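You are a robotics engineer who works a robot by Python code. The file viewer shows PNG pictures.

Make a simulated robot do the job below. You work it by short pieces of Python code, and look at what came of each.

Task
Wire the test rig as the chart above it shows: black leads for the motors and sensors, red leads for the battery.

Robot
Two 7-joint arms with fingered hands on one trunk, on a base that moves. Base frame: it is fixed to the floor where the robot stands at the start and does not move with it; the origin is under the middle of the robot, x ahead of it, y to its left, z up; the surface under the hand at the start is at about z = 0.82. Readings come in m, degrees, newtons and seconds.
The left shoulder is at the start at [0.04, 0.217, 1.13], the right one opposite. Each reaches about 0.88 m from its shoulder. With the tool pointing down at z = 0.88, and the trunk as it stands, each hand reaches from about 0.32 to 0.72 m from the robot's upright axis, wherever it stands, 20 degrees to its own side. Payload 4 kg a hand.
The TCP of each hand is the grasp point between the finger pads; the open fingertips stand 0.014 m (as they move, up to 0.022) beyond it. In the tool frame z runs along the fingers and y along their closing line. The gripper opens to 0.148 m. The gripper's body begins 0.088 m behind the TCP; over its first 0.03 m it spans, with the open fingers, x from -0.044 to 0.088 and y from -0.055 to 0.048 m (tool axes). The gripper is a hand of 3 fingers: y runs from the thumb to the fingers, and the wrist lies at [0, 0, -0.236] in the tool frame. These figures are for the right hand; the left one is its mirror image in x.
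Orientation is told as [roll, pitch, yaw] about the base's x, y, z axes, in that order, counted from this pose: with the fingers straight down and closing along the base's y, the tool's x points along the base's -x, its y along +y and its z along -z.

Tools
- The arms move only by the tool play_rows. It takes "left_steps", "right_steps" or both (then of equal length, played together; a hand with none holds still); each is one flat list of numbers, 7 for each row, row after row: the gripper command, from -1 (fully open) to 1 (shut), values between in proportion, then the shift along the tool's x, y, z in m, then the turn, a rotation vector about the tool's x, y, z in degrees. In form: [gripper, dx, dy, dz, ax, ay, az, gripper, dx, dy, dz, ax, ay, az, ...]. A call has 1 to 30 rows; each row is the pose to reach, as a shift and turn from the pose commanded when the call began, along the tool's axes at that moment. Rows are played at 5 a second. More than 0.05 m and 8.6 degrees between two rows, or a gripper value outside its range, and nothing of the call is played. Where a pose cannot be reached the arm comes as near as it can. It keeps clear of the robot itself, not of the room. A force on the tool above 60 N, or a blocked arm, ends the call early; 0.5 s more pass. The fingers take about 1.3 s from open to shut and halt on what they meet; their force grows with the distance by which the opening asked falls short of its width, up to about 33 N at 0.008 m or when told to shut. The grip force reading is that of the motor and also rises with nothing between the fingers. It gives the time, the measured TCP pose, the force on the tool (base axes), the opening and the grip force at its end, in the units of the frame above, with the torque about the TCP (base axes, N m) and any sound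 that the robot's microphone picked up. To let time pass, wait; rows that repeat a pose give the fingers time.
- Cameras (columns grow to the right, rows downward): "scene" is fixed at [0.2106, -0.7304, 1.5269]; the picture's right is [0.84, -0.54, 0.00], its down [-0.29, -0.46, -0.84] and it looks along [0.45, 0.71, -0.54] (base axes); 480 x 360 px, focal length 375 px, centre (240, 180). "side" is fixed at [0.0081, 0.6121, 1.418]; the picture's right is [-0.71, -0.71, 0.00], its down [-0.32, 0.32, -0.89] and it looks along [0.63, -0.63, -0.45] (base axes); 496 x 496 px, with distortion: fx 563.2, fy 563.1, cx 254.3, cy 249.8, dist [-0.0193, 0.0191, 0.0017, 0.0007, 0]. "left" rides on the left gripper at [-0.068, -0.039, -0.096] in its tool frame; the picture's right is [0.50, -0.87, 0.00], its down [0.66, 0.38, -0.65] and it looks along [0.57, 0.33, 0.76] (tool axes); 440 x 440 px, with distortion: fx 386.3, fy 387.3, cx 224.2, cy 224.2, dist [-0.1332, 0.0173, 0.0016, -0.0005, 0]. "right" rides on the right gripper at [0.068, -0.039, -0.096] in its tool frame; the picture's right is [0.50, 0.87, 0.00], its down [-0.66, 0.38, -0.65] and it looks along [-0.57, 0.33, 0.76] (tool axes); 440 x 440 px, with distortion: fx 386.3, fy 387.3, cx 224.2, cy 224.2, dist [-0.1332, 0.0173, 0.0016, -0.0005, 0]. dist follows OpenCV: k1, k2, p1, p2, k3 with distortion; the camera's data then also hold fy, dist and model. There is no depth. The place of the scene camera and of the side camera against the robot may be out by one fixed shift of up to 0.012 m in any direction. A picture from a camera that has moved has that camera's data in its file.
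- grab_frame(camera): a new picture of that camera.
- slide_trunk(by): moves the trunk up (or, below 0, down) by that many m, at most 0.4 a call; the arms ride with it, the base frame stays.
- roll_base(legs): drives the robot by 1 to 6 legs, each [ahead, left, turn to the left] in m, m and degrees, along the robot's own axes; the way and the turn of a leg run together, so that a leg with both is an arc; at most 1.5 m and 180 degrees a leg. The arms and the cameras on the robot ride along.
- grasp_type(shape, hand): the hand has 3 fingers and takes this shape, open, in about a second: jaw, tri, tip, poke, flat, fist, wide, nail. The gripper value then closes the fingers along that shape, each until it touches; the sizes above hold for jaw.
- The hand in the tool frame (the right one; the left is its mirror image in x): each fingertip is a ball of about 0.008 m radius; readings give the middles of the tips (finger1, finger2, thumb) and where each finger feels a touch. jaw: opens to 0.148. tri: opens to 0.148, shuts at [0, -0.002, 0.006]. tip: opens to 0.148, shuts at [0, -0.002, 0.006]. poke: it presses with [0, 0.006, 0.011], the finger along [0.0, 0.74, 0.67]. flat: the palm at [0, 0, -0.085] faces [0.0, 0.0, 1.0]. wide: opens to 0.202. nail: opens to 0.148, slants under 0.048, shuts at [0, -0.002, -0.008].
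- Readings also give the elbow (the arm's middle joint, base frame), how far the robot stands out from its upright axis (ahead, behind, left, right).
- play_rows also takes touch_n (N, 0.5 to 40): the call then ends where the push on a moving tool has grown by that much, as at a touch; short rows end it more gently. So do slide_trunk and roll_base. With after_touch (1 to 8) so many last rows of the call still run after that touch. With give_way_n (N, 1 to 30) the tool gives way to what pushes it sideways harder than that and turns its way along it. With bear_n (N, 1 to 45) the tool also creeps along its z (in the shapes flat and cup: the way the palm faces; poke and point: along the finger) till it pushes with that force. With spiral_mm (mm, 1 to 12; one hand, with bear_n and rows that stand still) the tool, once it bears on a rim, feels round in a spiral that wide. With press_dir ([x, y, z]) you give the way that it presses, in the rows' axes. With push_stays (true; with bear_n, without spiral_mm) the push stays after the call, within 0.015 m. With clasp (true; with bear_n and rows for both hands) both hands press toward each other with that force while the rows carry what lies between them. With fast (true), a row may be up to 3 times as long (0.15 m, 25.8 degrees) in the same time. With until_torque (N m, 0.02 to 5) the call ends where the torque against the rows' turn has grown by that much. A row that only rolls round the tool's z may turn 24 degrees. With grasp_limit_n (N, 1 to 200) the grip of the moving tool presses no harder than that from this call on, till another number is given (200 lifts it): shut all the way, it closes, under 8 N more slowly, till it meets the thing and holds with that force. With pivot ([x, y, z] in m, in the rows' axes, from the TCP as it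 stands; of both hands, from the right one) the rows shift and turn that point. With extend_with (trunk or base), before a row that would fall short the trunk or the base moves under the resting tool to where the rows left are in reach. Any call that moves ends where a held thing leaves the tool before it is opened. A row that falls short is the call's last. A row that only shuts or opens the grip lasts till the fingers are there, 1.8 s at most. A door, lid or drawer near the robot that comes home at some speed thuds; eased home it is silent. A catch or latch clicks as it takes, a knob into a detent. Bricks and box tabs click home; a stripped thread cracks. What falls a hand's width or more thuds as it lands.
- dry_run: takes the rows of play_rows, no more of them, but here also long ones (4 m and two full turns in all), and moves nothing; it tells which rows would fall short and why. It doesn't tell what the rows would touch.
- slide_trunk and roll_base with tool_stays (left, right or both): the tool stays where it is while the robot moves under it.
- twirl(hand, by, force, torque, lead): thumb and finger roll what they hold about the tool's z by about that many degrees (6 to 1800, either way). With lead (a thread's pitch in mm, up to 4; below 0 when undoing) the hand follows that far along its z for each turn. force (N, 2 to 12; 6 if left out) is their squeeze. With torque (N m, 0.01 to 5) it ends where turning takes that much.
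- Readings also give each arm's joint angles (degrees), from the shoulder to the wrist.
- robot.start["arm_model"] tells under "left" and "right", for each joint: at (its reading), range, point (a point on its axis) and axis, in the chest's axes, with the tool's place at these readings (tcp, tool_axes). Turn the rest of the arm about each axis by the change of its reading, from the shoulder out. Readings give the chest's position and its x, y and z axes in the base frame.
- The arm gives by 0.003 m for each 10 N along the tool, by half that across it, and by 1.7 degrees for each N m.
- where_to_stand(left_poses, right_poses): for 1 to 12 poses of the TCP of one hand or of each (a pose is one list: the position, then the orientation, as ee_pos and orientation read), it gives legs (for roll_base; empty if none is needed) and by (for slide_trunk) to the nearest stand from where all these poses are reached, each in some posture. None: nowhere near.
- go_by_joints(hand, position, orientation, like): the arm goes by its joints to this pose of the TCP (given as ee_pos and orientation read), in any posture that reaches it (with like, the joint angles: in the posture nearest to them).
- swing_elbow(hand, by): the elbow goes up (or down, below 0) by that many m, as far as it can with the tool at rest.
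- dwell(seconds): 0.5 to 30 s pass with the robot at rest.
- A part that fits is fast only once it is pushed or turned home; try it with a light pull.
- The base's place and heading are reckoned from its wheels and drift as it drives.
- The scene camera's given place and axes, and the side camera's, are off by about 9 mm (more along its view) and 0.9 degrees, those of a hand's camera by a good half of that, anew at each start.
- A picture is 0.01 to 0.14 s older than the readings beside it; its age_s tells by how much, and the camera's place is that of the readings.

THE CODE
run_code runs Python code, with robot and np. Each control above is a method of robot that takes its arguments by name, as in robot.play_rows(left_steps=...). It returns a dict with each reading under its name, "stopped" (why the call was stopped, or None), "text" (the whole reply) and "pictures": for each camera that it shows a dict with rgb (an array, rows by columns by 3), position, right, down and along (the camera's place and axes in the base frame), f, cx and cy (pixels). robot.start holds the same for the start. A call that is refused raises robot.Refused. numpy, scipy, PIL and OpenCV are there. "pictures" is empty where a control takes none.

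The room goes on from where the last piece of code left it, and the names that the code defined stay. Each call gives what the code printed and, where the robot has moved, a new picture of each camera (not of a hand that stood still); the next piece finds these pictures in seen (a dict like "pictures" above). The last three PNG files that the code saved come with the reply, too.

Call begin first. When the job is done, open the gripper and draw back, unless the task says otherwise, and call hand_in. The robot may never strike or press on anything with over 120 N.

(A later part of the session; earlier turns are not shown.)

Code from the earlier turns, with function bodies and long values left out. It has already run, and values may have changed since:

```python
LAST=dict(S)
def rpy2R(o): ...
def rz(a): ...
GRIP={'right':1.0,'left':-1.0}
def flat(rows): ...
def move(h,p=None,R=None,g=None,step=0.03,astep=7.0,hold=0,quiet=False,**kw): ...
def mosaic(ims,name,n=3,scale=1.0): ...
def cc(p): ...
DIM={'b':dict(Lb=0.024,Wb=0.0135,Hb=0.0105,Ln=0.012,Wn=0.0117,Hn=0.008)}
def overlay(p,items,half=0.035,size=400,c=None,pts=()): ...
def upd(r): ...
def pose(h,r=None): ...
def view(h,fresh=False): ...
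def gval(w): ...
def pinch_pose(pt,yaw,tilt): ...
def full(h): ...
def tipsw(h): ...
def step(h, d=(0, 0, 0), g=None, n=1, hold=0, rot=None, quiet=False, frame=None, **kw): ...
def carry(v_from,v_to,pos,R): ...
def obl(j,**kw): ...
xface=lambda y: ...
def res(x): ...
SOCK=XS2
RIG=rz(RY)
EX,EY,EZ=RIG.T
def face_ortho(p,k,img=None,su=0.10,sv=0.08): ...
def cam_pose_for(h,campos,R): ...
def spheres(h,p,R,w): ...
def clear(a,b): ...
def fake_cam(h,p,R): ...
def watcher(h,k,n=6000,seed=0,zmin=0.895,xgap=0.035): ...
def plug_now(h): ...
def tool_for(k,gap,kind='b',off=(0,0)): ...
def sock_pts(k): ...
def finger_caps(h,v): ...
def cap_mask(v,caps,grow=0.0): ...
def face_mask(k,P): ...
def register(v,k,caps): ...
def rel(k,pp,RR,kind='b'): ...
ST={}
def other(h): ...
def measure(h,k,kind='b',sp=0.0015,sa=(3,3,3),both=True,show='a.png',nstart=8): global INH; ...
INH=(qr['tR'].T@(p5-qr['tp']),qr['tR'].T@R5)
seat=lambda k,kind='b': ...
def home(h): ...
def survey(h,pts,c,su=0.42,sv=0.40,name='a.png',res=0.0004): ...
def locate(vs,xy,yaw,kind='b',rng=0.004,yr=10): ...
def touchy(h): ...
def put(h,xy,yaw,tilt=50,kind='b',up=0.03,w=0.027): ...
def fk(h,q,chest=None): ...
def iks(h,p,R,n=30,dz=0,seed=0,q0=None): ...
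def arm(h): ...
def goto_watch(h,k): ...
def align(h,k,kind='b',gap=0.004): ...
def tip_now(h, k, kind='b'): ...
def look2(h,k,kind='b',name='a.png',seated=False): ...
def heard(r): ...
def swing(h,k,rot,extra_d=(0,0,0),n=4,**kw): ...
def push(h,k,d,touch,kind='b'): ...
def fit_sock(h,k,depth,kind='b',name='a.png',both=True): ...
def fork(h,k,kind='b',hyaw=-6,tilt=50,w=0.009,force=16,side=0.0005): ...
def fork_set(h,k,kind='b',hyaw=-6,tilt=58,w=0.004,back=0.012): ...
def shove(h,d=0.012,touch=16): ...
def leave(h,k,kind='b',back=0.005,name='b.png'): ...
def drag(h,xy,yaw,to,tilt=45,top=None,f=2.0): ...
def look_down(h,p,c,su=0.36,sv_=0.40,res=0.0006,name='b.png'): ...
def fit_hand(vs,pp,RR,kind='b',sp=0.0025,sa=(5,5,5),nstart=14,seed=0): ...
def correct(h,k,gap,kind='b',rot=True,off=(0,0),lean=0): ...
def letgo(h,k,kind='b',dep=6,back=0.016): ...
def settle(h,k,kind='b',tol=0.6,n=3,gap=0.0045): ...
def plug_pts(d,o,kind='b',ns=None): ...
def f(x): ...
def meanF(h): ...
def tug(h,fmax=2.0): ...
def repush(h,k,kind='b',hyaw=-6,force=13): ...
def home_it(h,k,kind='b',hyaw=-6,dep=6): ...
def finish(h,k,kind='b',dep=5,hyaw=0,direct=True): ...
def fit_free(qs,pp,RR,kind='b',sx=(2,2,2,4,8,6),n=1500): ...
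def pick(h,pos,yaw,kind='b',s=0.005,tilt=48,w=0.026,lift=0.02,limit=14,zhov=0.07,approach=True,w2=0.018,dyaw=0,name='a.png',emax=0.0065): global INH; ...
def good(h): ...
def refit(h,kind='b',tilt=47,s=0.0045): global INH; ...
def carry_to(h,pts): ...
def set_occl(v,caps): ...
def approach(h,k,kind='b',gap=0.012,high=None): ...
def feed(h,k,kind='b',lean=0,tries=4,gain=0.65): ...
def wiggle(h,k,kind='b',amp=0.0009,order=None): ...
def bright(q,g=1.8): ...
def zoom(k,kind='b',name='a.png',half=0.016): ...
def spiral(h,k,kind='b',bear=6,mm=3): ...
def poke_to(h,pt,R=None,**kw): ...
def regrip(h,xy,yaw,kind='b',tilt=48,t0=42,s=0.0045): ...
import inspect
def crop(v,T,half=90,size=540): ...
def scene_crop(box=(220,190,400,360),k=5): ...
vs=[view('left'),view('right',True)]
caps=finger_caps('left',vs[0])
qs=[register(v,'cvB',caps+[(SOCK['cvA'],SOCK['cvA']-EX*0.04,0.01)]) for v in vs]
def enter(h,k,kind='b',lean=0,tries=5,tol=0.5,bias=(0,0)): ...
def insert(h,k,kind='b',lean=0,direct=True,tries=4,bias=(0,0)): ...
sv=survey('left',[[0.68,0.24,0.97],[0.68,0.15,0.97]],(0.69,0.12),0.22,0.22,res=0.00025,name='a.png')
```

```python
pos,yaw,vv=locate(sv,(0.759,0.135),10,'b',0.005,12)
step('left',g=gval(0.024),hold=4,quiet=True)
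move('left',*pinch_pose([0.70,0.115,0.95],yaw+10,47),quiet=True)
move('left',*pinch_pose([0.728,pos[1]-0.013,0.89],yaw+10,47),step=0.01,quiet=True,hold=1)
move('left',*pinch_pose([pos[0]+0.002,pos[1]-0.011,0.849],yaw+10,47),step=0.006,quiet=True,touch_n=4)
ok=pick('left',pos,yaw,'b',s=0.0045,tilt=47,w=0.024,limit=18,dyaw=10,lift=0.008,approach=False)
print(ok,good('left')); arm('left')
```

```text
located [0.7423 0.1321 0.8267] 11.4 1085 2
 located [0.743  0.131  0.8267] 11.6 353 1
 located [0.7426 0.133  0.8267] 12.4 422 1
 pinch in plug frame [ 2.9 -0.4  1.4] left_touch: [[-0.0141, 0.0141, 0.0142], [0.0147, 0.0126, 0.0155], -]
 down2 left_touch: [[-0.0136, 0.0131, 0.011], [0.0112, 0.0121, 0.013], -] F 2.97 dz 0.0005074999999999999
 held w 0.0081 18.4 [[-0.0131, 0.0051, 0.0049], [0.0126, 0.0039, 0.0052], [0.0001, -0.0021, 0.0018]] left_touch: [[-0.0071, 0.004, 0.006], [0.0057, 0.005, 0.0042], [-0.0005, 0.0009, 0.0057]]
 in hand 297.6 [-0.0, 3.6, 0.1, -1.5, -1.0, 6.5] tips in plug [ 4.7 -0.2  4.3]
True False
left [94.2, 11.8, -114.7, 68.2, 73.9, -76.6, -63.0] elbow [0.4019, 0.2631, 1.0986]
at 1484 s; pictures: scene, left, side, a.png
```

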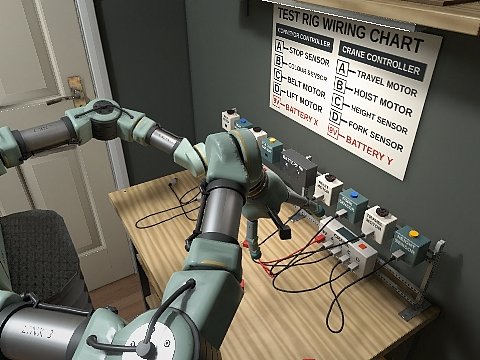

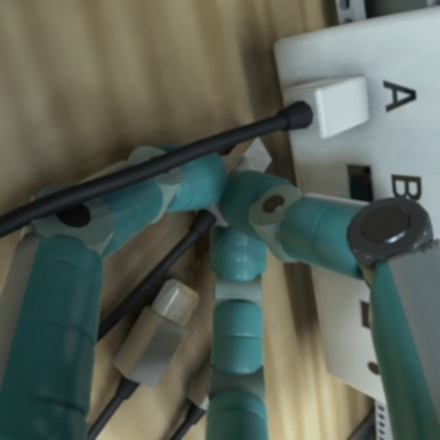

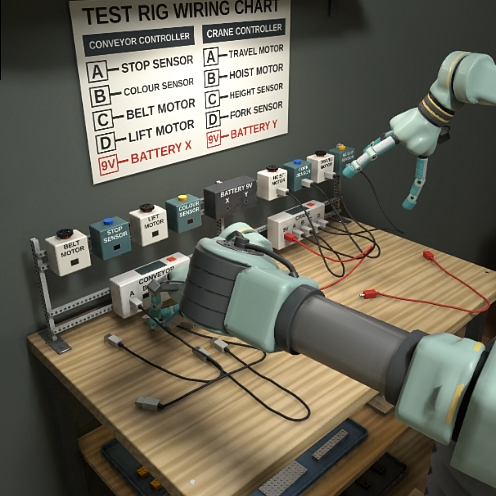

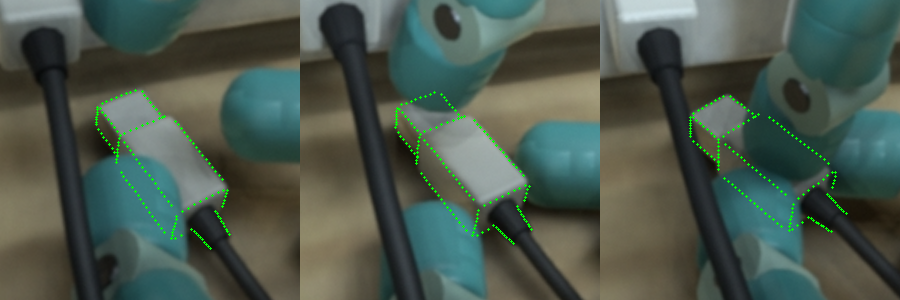

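```python
ok=carry_to('left',[([0.725,0.113,0.848],17),([0.705,0.112,0.89],10),([0.705,0.128,0.895],2)])
print(ok,good('left'),LAST['left_fingertips'],touchy('left')); refit('left','b')
if good('left'):
    move('right',[0.60,-0.15,1.05],quiet=True)
    ok=insert('left','cvB','b',lean=3,direct=False,tries=2); print(ok)
```

```text
at [0.725, 0.113, 0.848] F [-0.03 -0.02  0.17] w 0.0081
 at [0.705, 0.112, 0.89] F [-0.05  0.31 -0.09] w 0.0081
 at [0.705, 0.128, 0.895] F [-0.23 -0.17 -0.07] w 0.0081
True False [[-0.0134, 0.0034, 0.005], [0.0126, 0.0039, 0.0052], [0.0001, -0.0021, 0.0018]] left_touch: [[-0.0067, 0.0034, 0.0046], [0.0059, 0.0044, 0.0057], [-0.0003, 0.001, 0.006]]
 in hand 311.5 [0.8, 1.0, -0.7, -0.9, 0.9, 1.0] tips in plug [ 4.5 -0.2  4.8]
at 1491 s; pictures: scene, left, side
```

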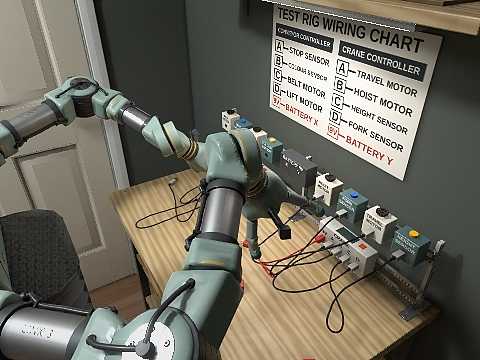

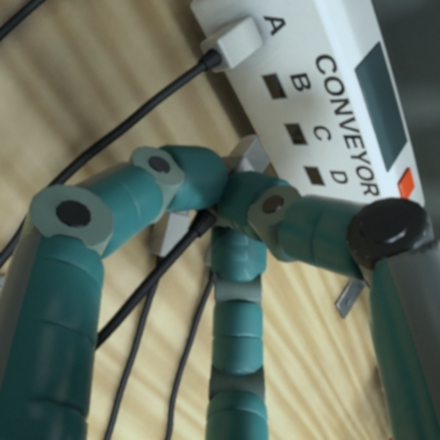

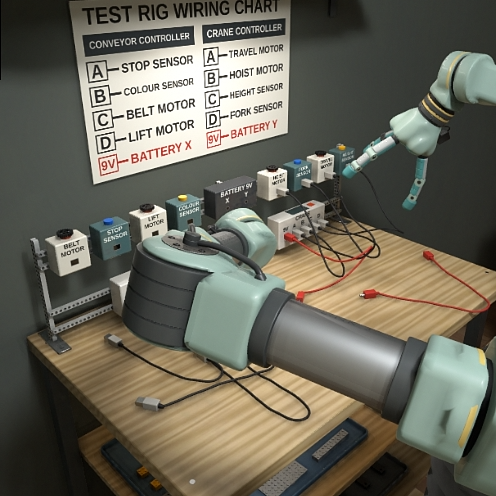

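```python
put('left',(0.685,0.122),12,tilt=47,up=0.016,w=0.025)
pos,y2,vv=locate([view('left')],(0.696,0.124),12,'b',rng=0.008,yr=20)
mosaic([overlay(vv[0],[(pos,rz(y2),DIM['b'],'b')],0.04,500)],'b.png',1)
```

```text
put [ 1.037  -1.6302  1.7627] left_touch: [[-0.0074, 0.0031, 0.0053], [0.0068, 0.0038, 0.0045], [-0.0005, 0.0016, 0.0057]]
 located [0.683  0.1193 0.8267] 16.0 367 1
at 1499 s; pictures: scene, left, side, b.png
```

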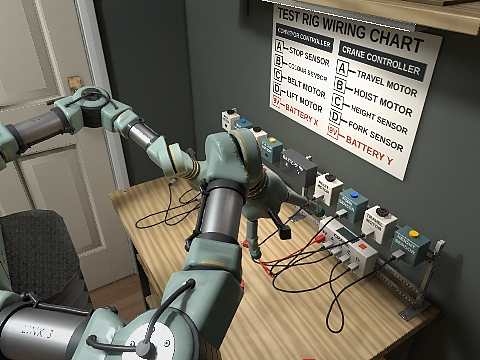

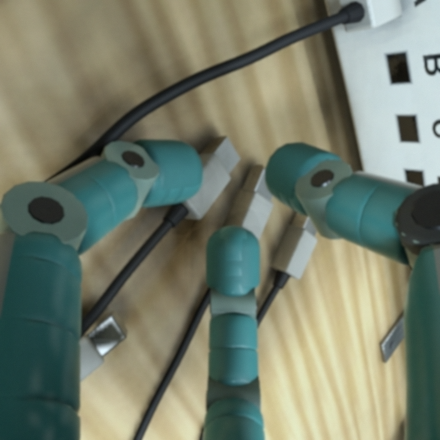

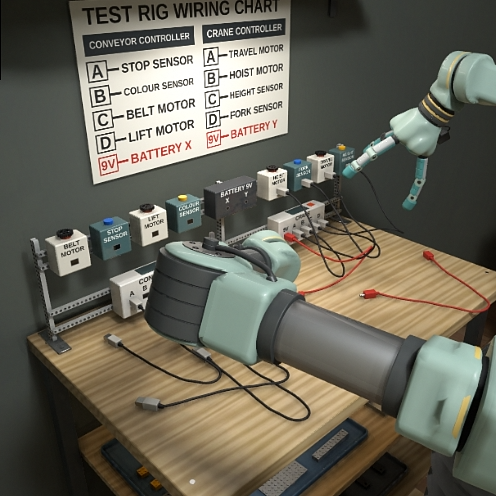

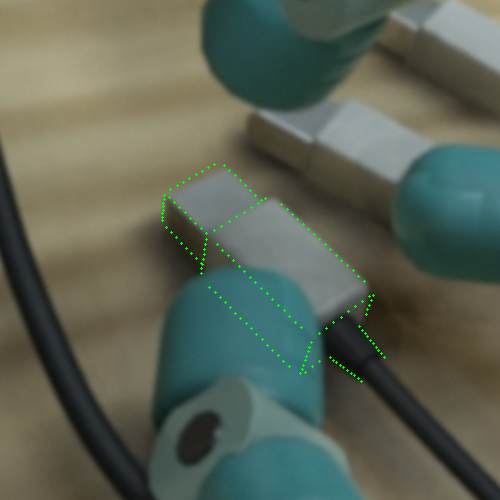

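```python
src=inspect.getsource(pick).replace("emax=0.0065)","emax=0.0065,Fd=5)").replace("(5-F)/4000,0,0.0012","(Fd-F)/4000,0,0.0012+(Fd-5)/4000")
pick_src=src; exec(src)
ok=pick('left',pos,y2,'b',s=0.004,tilt=48,w=0.024,limit=15,approach=False,Fd=7)
print(ok,good('left'))
```

```text
located [0.6824 0.1194 0.8267] 15.1 304 1
 located [0.6812 0.1184 0.8267] 16.4 421 1
 pinch in plug frame [ 5.9 -1.   0.8] left_touch: [[-0.0182, 0.0161, 0.0115], [0.0168, 0.0148, 0.0128], -]
 down2 left_touch: [[-0.0128, 0.0126, 0.0112], [0.0139, 0.0133, 0.0107], -] F 2.82 dz 0.001045
 held w 0.0085 15.1 [[-0.0124, 0.005, 0.0044], [0.0123, 0.0052, 0.006], [0.0001, -0.0059, 0.0039]] left_touch: [[-0.0077, 0.0049, 0.0056], [0.0061, 0.0049, 0.0063], [0.0009, -0.0027, 0.0077]]
 in hand 264.6 [0.7, -0.2, 0.2, -1.1, 1.1, 0.3] tips in plug [3.2 0.3 2.6]
True True
at 1512 s; pictures: scene, left, side, a.png
```

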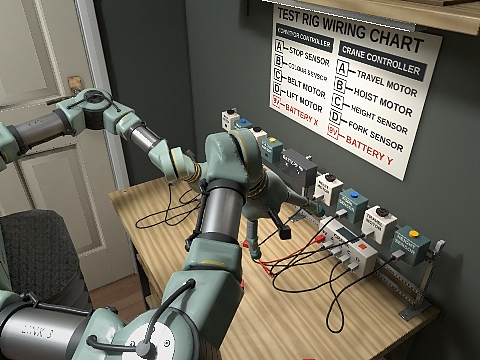

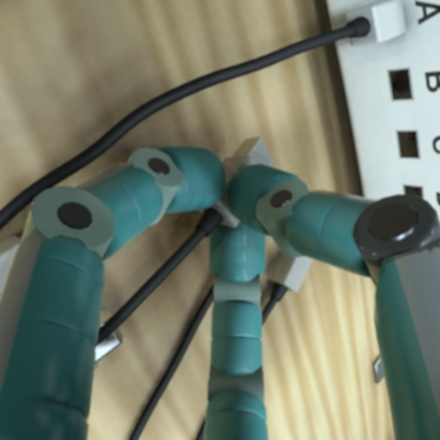

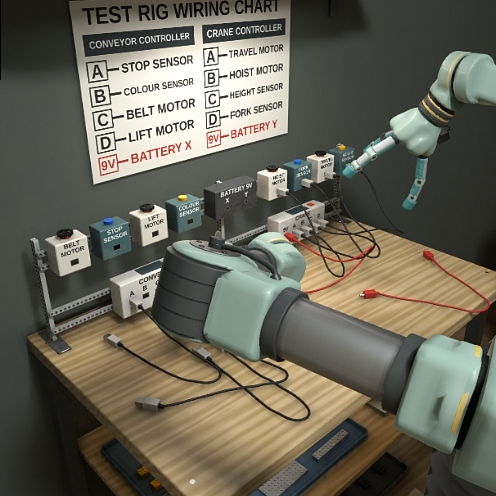

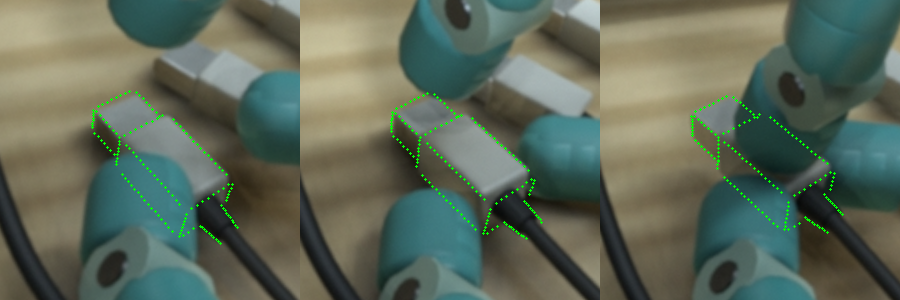

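```python
ok=carry_to('left',[([0.70,0.124,0.89],4)])
print(ok,good('left'),LAST['left_fingertips']); refit('left','b',tilt=48,s=0.004)
if good('left'):
    move('right',[0.60,-0.15,1.05],quiet=True)
    ok=insert('left','cvB','b',lean=3,direct=False,tries=2); print(ok)
```

```text
at [0.7, 0.124, 0.89] F [-0.25 -0.18 -0.04] w 0.0085
True True [[-0.0124, 0.005, 0.0044], [0.0123, 0.0052, 0.006], [0.0001, -0.0059, 0.0039]]
 in hand 282.3 [1.1, -0.4, -0.2, -2.4, 2.3, -0.2] tips in plug [2.7 0.3 2.5]
 ncc [0.91, 0.84] sh [[-0.0, 1.4, -1.0], [-0.2, -0.1, -0.4]] fit [(416.4, [2.5, 0.8, 0.3, -1.2, -2.8, 2.6]), (416.4, [2.5, 0.8, 0.4, -1.2, -2.8, 2.6])]
 tip [-6.97 -1.53 -0.17] ang [-1.2 -2.8  2.6]
 ncc [0.85, 0.82] sh [[0.0, 0.5, -0.3], [-0.1, -0.1, -0.5]] fit [(424.6, [-1.1, -0.0, -0.5, -0.4, -0.4, 0.5]), (424.6, [-1.0, -0.0, -0.5, -0.4, -0.3, 0.5])]
 tip [-5.76  0.11 -0.8 ] ang [-0.5 -0.3  0.5]
 ncc [0.83, 0.81] sh [[0.5, 0.3, 0.2], [-0.1, -0.1, -0.5]] fit [(421.8, [-0.3, -0.2, -0.9, 0.9, 2.5, -1.1]), (421.8, [-0.3, -0.2, -0.9, 0.9, 2.5, -1.0])]
 tip [-5.85  0.04 -0.54] ang [0.5 2.2 2.3]
 ncc [0.92, 0.82] sh [[-0.9, -0.7, -0.3], [-0.1, -0.1, -0.4]] fit [(467.7, [0.5, -0.2, 1.1, -0.5, -1.6, -0.4]), (467.7, [0.5, -0.2, 1.0, -0.6, -1.5, -0.3])]
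 tip [-0.04  0.85  0.02] ang [0.2 0.7 2. ]
 ncc [0.92, 0.81] sh [[-0.9, 0.3, -0.9], [-0.1, -0.1, -0.5]] fit [(457.2, [1.4, 0.3, -0.2, -0.3, -1.0, 1.2]), (457.2, [1.4, 0.3, -0.2, -0.3, -1.1, 1.3])]
 tip [-0.38  0.56  0.49] ang [-0.2 -0.4  3.1]
 ncc [0.9, 0.82] sh [[-0.4, -0.1, -0.3], [-0.1, -0.1, -0.5]] fit [(430.9, [1.6, 0.0, 0.1, 0.2, -0.9, 0.3]), (430.9, [1.6, 0.0, 0.1, 0.2, -0.9, 0.3])]
 tip [-0.66  0.46  0.63] ang [ 0.  -1.2  3.5]
 ncc [0.91, 0.82] sh [[-0.9, 0.2, -0.9], [-0.1, -0.1, -0.5]] fit [(430.0, [1.1, -0.1, 0.5, -0.6, -0.5, -0.4]), (430.0, [1.1, -0.1, 0.5, -0.6, -0.5, -0.4])]
 tip [-0.23  0.36  0.31] ang [-0.5 -1.8  3.1]
 entry 0 [ 5.1  0.1 -0. ]  0.0079 [-1.1, 0.9, -0.1]
 fed to [ 7.5 -0.8  0.9] [0.4, 0.3, 0.9] left_touch: [[-0.0066, 0.0066, 0.0056], [0.0075, 0.0063, 0.0053], [0.0009, -0.0009, 0.0059]]
 let go [0.0, 0.4, 0.2] None
 in socket: depth 10.3 pitch -2.5 yaw 0.8 roll 1.1 ncc [0.89, 0.85]
 fork set [1.4, -0.5, 0.7] 0.0 [[-0.0079, 0.0048, 0.0063], [0.0089, 0.0051, 0.0064], [0.0002, -0.0105, 0.005]] None
 shove [12.9  0.3  0.7] [-0.5, -0.5, 0.2]  [] [[-0.0079, 0.0048, 0.0063], [0.0089, 0.0051, 0.0064], [0.0002, -0.0105, 0.005]] None
 shove [ 3.3 -0.7  0.5] [0.3, -1.1, 0.0]  [] [[-0.0079, 0.0048, 0.0063], [0.0089, 0.0051, 0.0064], [0.0002, -0.0105, 0.005]] None
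False
at 1547 s; pictures: scene, right, left, side, a.png, b.png
```

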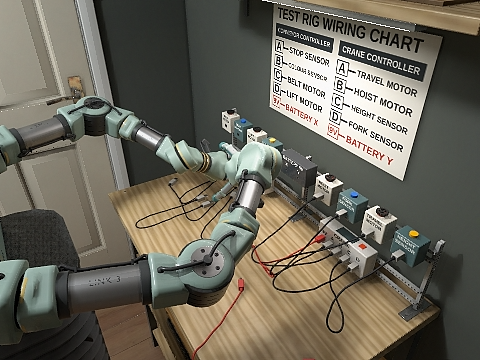

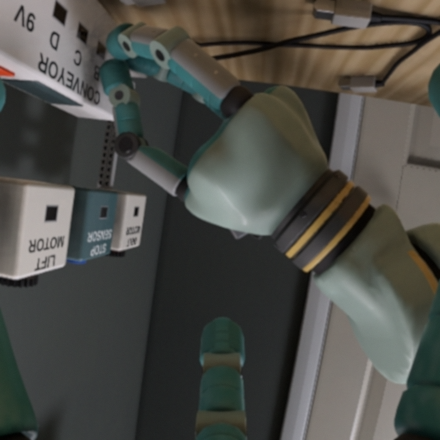

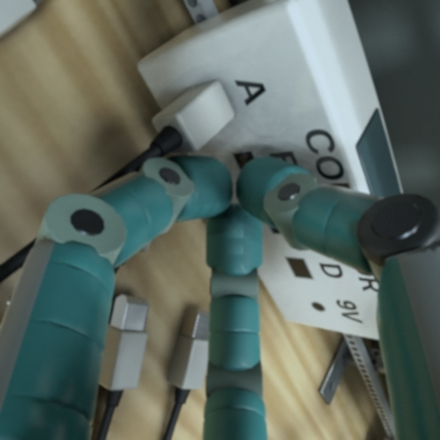

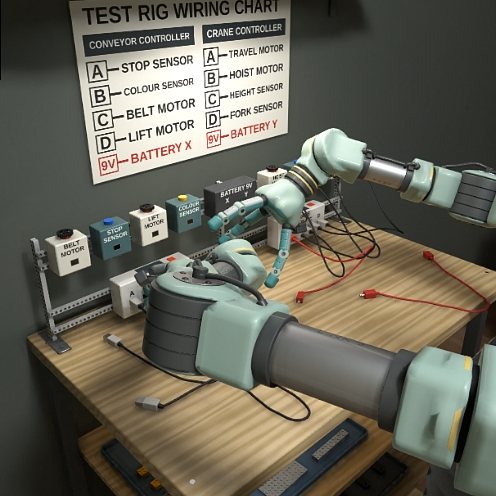

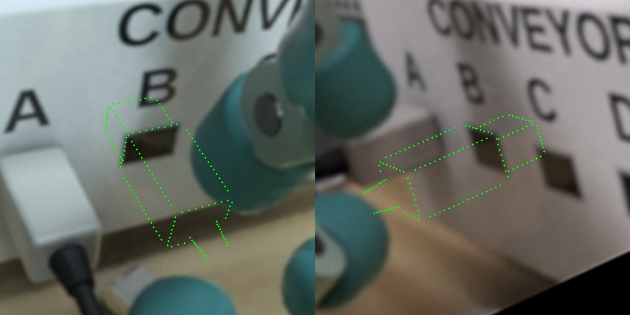

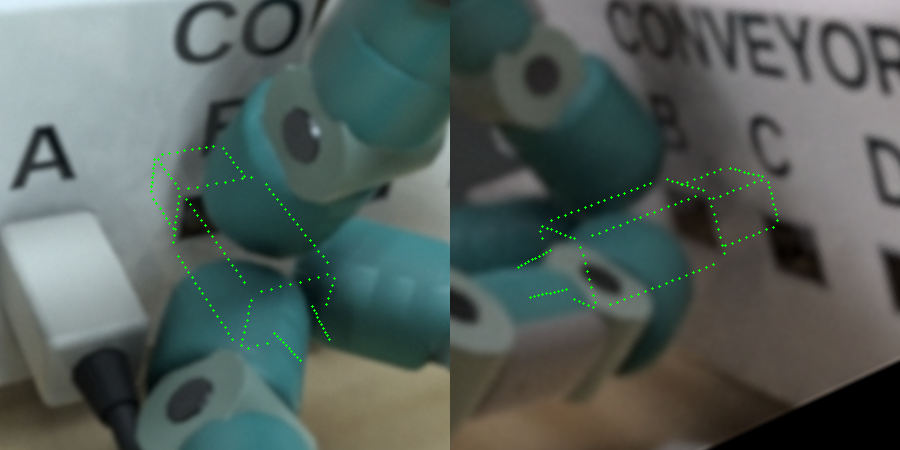

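```python
src=inspect.getsource(fit_hand).replace("nstart=14,seed=0)","nstart=14,seed=0,spx=None)").replace("p,R=mk(x); e=(p+R@piv-pp-RR@piv)/sp","p,R=mk(x); e=RR.T@(p+R@piv-pp-RR@piv)/np.array([spx or sp,sp,sp])").replace("np.array([1.5,1.8,1.8,","np.array([1.5 if spx is None else spx*1000,1.8,1.8,")
fit_hand_src=src; exec(src)
src=inspect.getsource(measure).replace("nstart=8)","nstart=8,spx=None)").replace("sp,sa,nstart)","sp,sa,nstart,spx=spx)").replace("print(' tip',e.round(2),'ang',a.round(1))","print(' tip',e.round(2),'ang',a.round(1),'tips in plug',ST['mid'].round(1))")
measure_src=src; exec(src)
def enter(h,k,kind='b',lean=0,tries=3,tol=0.45,bias=(0,0),gap=0.005):
    bias=np.array(bias,float)
    def ms(**kw): measure(h,k,kind,sp=0.001,sa=(2.5,2.5,2.5),show=None,nstart=5,spx=0.0002,**kw)
    def nudge(gain,ln=0,rot=False):
        e=(ST['e'][1:]-bias)/1000
        correct(h,k,gap,kind,rot=rot,lean=ln,off=bias/1000+e*(1-gain)); ms()
    if lean: nudge(0.7,lean)
    for i in range(tries):
        for j in range(4):
            m=max(abs(ST['e'][1:]-bias))
            if m<tol and ST['e'][0]>-6.5: break
            nudge(0.55 if m<1.3 else 0.8)
        ST['off']=ST['tp']-(pose(h)[0]+np.array(LAST[h+'_ee_pos']))/2
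        e=ST['e'].copy(); e[1:]-=bias; e/=1000; g=-e[0]
        R_=rpy2R(LAST[h+'_orientation']); lat=-(EY*e[1]+EZ*e[2])*0.5
        xs=np.arange(0.0008,g+0.0095,0.0008)
        rows=[[GRIP[h],*(R_.T@(EX*x+lat*min(1,x/0.002))),0,0,0] for x in xs]
        r=upd(robot.play_rows(**{h+'_steps':flat(rows)},touch_n=3)); t=tip_now(h,k,kind)
        print(' entry',i,t.round(1),'stopped' if r['stopped'] else '',LAST[h+'_width'],LAST[h+'_contact_force'],heard(r))
        if r['stopped'] and 'left the tool' in r['stopped']: print(r['stopped']); return -1
        if not r['stopped'] or t[0]>4.6: return t[0]
        if i==tries-1: return t[0]
        step(h,-EX*(gap+max(0,t[0])/1000),n=5,hold=2,quiet=True); measure(h,k,kind,show=None,nstart=6,spx=0.0007)
        if not good(h): print('grip went shallow'); return 0
        if abs(ST['a'][0])>1.5 or abs(ST['a'][1])>3: nudge(0.7,lean,True)
def peek(h,k,kind='b',name='b.png',half=0.022):
    vs=[view(h),view(other(h),True)]; caps=finger_caps(h,vs[0]); qs=[register(v,k,caps) for v in vs]; q=qs[0]
    it=(q['tp']+q['tR']@INH[0],q['tR']@INH[1],DIM[kind],kind); c=SOCK[k]-EX*0.008
    mosaic([overlay(bright(v),[it] if o else [],half,430,c=c,pts=[(sock_pts(k),(255,0,0))] if o else []) for o in (0,1) for v in qs],name,2)
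def begin_insert(h,k,kind='b',lean=0,tries=3,bias=(0,0)):
    goto_watch(other(h),k)
    if not approach(h,k,kind,gap=0.014): return -1
    measure(h,k,kind,0.0025,(5,5,5),show=None,nstart=14,spx=0.0012); ims=ST['im']
    if min(q['ncc'] for q in ST['qs'])<0.4: print('unsure'); mosaic(ims,'a.png',2); return -1
    correct(h,k,0.005,kind); measure(h,k,kind,show=None,spx=0.0003)
    dep=enter(h,k,kind,lean,tries=tries,bias=bias); mosaic(ims+ST['im'],'a.png',4,0.7); peek(h,k,kind)
    return dep
step('left',-EX*0.02,n=5,hold=1,quiet=True)
step('left',-EX*0.03+EZ*0.05,n=6,quiet=True)
move('right',[0.60,-0.15,1.05],quiet=True); home('right')
sv=survey('left',[[0.68,0.24,0.97],[0.68,0.15,0.97]],(0.69,0.12),0.22,0.22,res=0.00025,name='a.png')
```

```text
at 1558 s; pictures: scene, right, left, side, a.png
```

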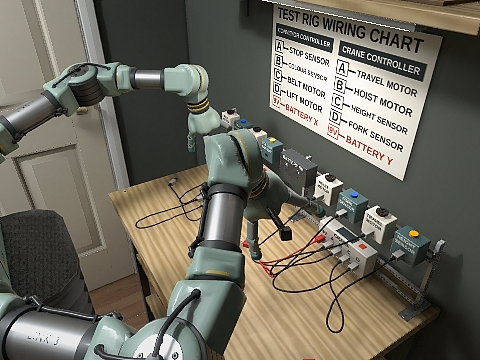

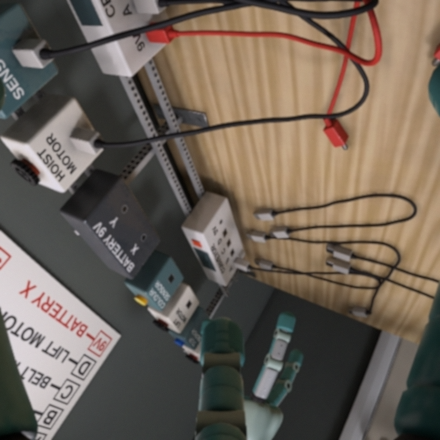

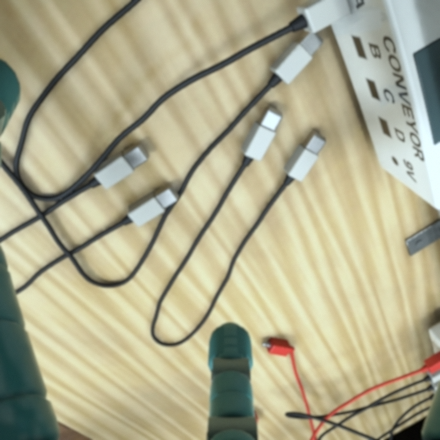

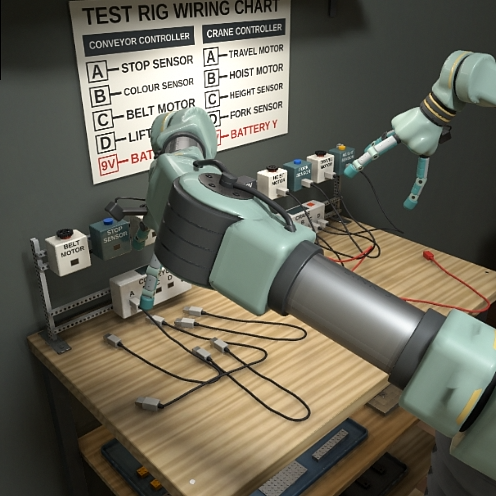

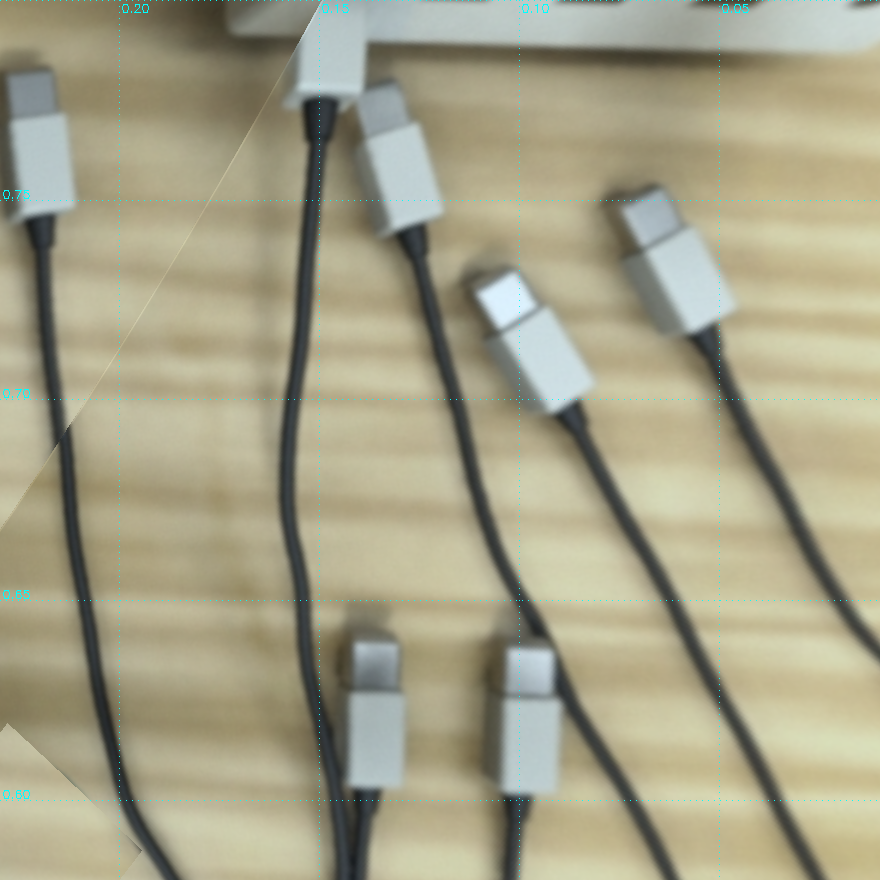

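```python
pos,yaw,vv=locate(sv,(0.759,0.132),15,'b',0.005,12)
step('left',g=gval(0.024),hold=4,quiet=True)
move('left',*pinch_pose([0.70,0.115,0.95],yaw+3,48),quiet=True)
move('left',*pinch_pose([0.728,pos[1]-0.010,0.89],yaw+3,48),step=0.01,quiet=True,hold=1)
move('left',*pinch_pose([pos[0]+0.002,pos[1]-0.007,0.849],yaw+3,48),step=0.006,quiet=True,touch_n=4)
ok=pick('left',pos,yaw,'b',s=0.004,tilt=48,w=0.024,limit=15,dyaw=3,lift=0.008,approach=False,Fd=7)
print(ok,good('left'))
if ok:
    ok=carry_to('left',[([0.725,0.113,0.848],17),([0.705,0.112,0.89],10),([0.70,0.126,0.893],3)])
    print(ok,good('left'),LAST['left_fingertips']); refit('left','b',tilt=48,s=0.004)
```

```text
located [0.7427 0.1276 0.8267] 15.4 1152 2
 located [0.7439 0.1255 0.8267] 17.5 375 1
 located [0.7435 0.1258 0.8267] 16.3 430 1
 pinch in plug frame [4.3 1.1 2.1] left_touch: [[-0.0165, 0.0141, 0.0126], [0.017, 0.0148, 0.0135], -]
 down2 left_touch: [[-0.0125, 0.0128, 0.0114], [0.0163, 0.0141, 0.0113], -] F 3.67 dz 0.0008325
 held w 0.0089 14.9 [[-0.0116, 0.0056, 0.0051], [0.0124, 0.0055, 0.0051], [0.0003, -0.0054, 0.0025]] left_touch: [[-0.0071, 0.0051, 0.0044], [0.0066, 0.005, 0.0052], [-0.0006, 0.0006, 0.0059]]
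 in hand 290.3 [-0.4, 1.5, 1.0, 0.2, -2.3, 3.7] tips in plug [ 4.  -0.2  3.1]
True True
 at [0.725, 0.113, 0.848] F [-0.11  0.18 -0.34] w 0.0079
 at [0.705, 0.112, 0.89] F [-0.06 -0.27  0.05] w 0.0077
 at [0.7, 0.126, 0.893] F [-0.03  0.01  0.06] w 0.0077
True True [[-0.0116, 0.0065, 0.0048], [0.0119, 0.0065, 0.0049], [0.0002, -0.0051, 0.0045]]
 in hand 295.3 [-0.4, 0.6, -0.7, -1.3, 0.5, 1.6] tips in plug [ 3.1 -0.1  3. ]
at 1588 s; pictures: scene, left, side, a.png
```

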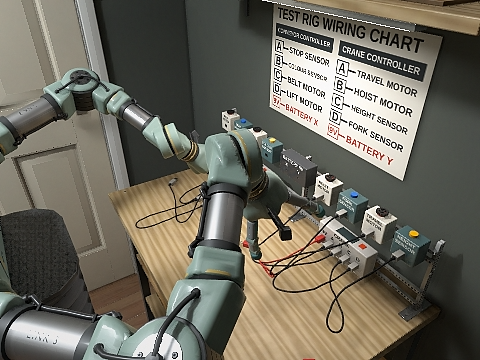

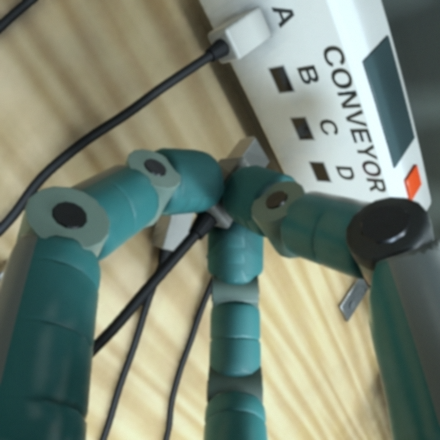

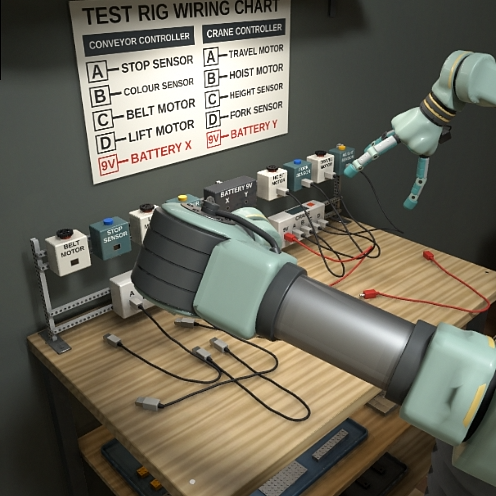

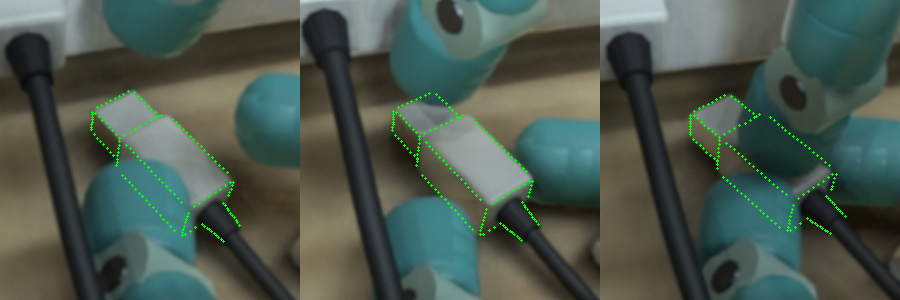

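```python
move('right',[0.60,-0.15,1.05],quiet=True)
dep=begin_insert('left','cvB','b',lean=2.5,tries=1); print(dep,meanF('left'),touchy('left'))
```

```text
ncc [0.9, 0.85] sh [[0.1, -0.1, 0.2], [-0.2, -0.3, -1.2]] fit [(447.4, [-0.0, 0.4, -0.0, -1.3, -2.1, 2.4]), (447.4, [-0.0, 0.4, -0.0, -1.3, -2.1, 2.3])]
 tip [-13.34  -1.01   0.26] ang [-1.5 -2.2  2.5] tips in plug [3.3 0.4 4. ]
 ncc [0.87, 0.83] sh [[0.1, 0.8, -0.4], [-0.2, -0.4, -1.3]] fit [(449.7, [0.4, -0.3, -0.7, 0.3, -0.3, 0.5]), (449.7, [0.4, -0.3, -0.7, 0.3, -0.3, 0.5])]
 tip [-6.75 -0.38  1.34] ang [ 0.5 -0.1  0.6] tips in plug [2.9 1.  4.8]
 ncc [0.84, 0.82] sh [[-0.8, -0.4, -0.4], [-0.2, -0.4, -1.3]] fit [(443.0, [0.1, -0.0, -0.1, -0.3, 0.4, -0.3]), (443.0, [0.1, -0.0, -0.1, -0.3, 0.4, -0.3])]
 tip [-4.36  0.36  0.17] ang [0.1 0.3 2.8] tips in plug [2.8 0.8 4.6]
 entry 0 [ 2.5 -0.3  0.1] stopped 0.0078 [-1.7, 0.0, 1.3] []
2.5434763715230413 [ 0.13  0.27 -0.04] left_touch: [[-0.0076, 0.0056, 0.0043], [0.0072, 0.0064, 0.0053], [0.0, 0.0003, 0.0062]]
at 1602 s; pictures: scene, right, left, side, a.png, b.png
```

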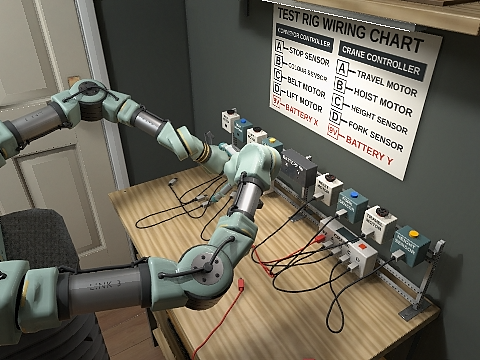

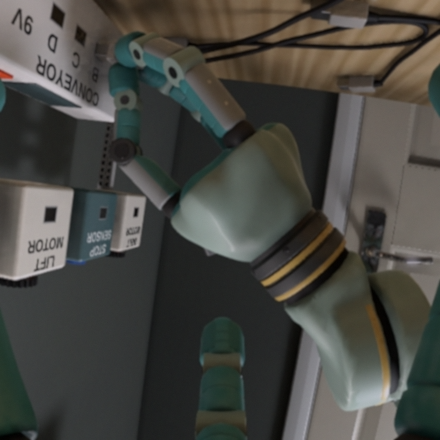

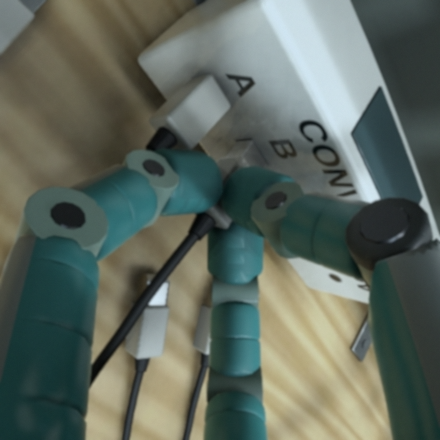

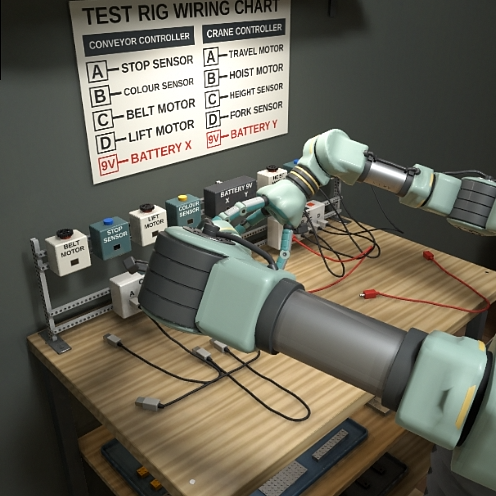

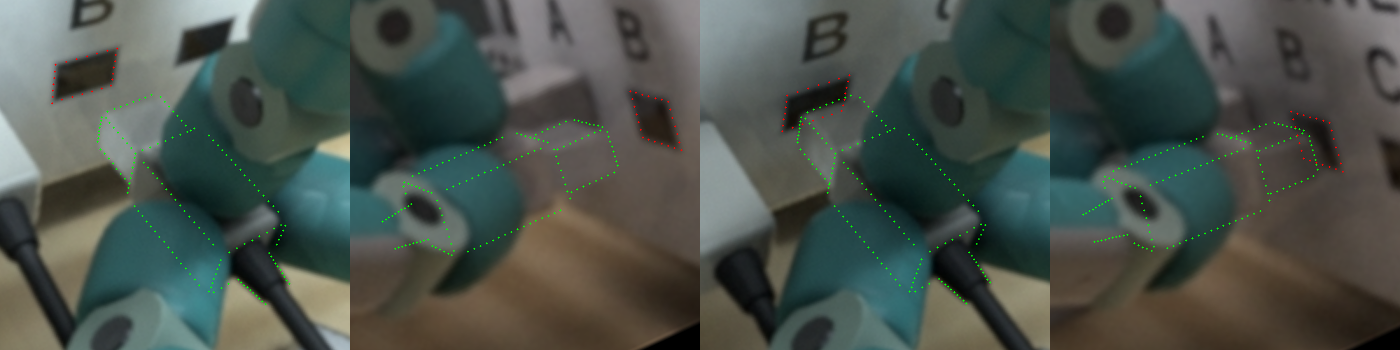

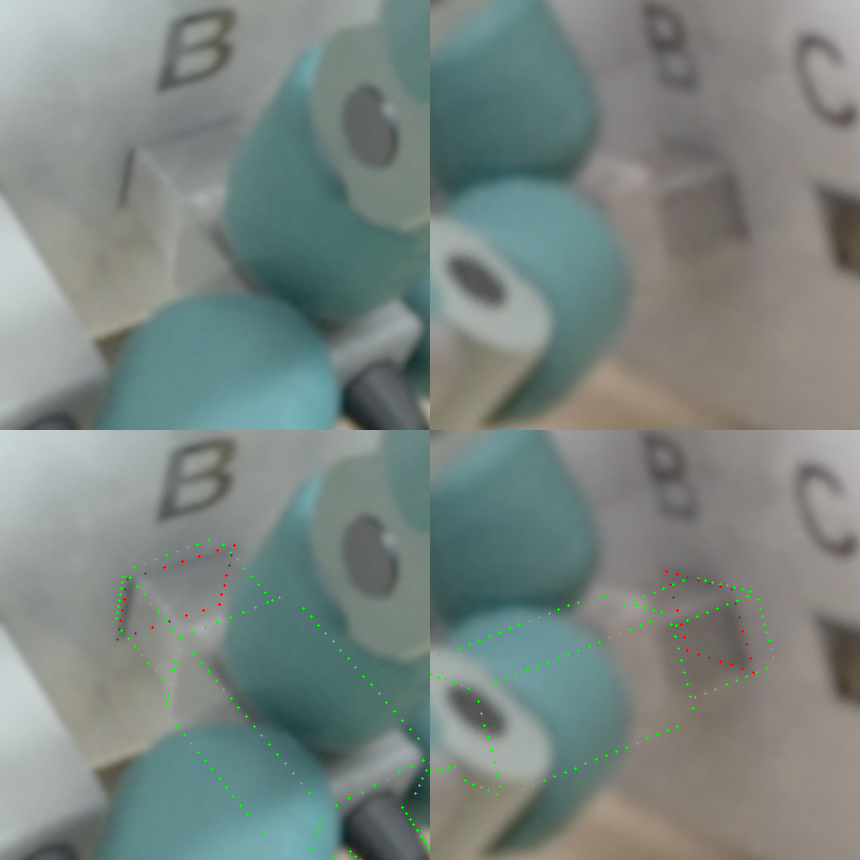

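```python
step('left',hold=4,quiet=True); print(meanF('left'),tip_now('left','cvB').round(1))
for i in range(4):
    r=step('left',EX*0.0012,n=2,hold=4,quiet=True); F=RIG.T@meanF('left'); print(F.round(2),tip_now('left','cvB').round(1),LAST['left_width'],touchy('left'))
    if F[0]<-5 or r['stopped']: break
peek('left','cvB')
```

```text
[-1.33  0.34  0.71] [ 2.5 -0.2  0.2]
[-3.27  0.8   1.08] [ 2.9  0.4 -0.2] 0.0078 left_touch: [[-0.0071, 0.0052, 0.0043], [0.0064, 0.0053, 0.0049], [-0.0002, -0.0001, 0.0067]]
[-4.4   0.28  1.1 ] [4.6 0.3 0.2] 0.0082 left_touch: [[-0.0071, 0.0069, 0.0052], [0.0063, 0.0057, 0.0052], [-0.0001, -0.0008, 0.0072]]
[-3.71  0.25  0.88] [ 5.5  0.3 -0.5] 0.0081 left_touch: [[-0.0064, 0.006, 0.0048], [0.0072, 0.0048, 0.005], [0.0005, 0.001, 0.0057]]
[-3.9   0.23  1.27] [ 5.5  0.3 -0.5] 0.0081 left_touch: [[-0.0064, 0.006, 0.0047], [0.0077, 0.0052, 0.0048], [-0.0006, 0.001, 0.0049]]
at 1609 s; pictures: scene, left, side, b.png
```

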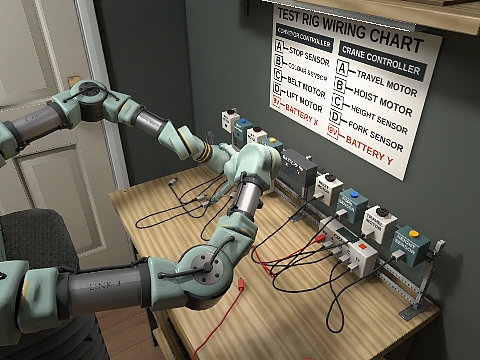

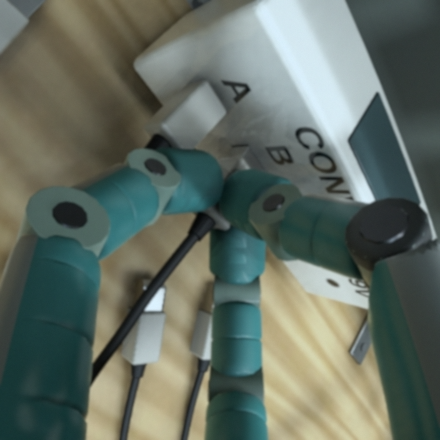

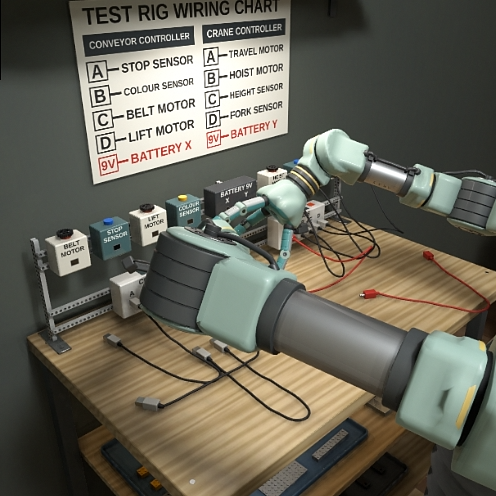

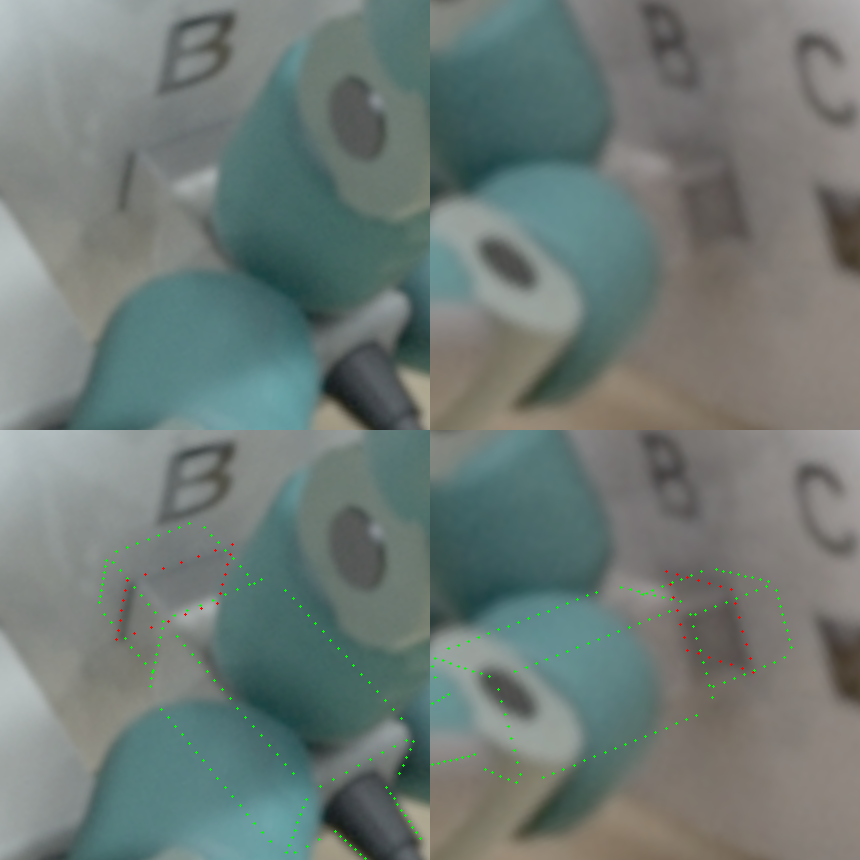

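```python
def press_in(h,k,kind='b',fmax=12,dmax=14.5,n=12,d=0.0012):
    snap_=False
    for i in range(n):
        r=step(h,EX*d,n=2,hold=3,quiet=True); F=RIG.T@meanF(h); t=tip_now(h,k,kind)
        print('  F',F.round(1),'tip',t.round(1),LAST[h+'_width'],touchy(h),heard(r))
        snap_|=bool(heard(r))
        if F[0]<-fmax or r['stopped'] or t[0]>dmax or (snap_ and F[0]<-8): break
    return snap_,t[0]
sn,dep=press_in('left','cvB',fmax=11,dmax=13.5,n=9); peek('left','cvB')
```

```text
F [-5.6  0.6  1.4] tip [ 6.6 -0.1 -0.7] 0.0082 left_touch: [[-0.0069, 0.0063, 0.0043], [0.0075, 0.0049, 0.0051], [0.0007, 0.0006, 0.0066]] []
  F [-6.4  0.3  1.2] tip [ 6.8 -0.5 -0.6] 0.0085 left_touch: [[-0.0063, 0.0056, 0.0043], [0.008, 0.0046, 0.005], [0.0012, 0.0017, 0.0069]] []
  F [-7.5  0.2  1.5] tip [ 7.2 -0.6 -0.6] 0.0085 left_touch: [[-0.0086, 0.0053, 0.0052], [0.007, 0.0046, 0.0049], [0.0007, 0.0012, 0.0063]] []
  F [-9.9  0.1  2. ] tip [ 9.2 -0.8  0.2] 0.0085 left_touch: [[-0.0081, 0.0072, 0.0052], [0.0078, 0.0051, 0.0055], [0.0005, 0.0031, 0.0062]] []
  F [-11.7   0.7   2.2] tip [10.2 -0.7 -0. ] 0.0086 left_touch: [[-0.0088, 0.0073, 0.0044], [0.0066, 0.0048, 0.006], [0.0016, 0.0018, 0.0058]] []
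at 1614 s; pictures: scene, left, side, b.png
```

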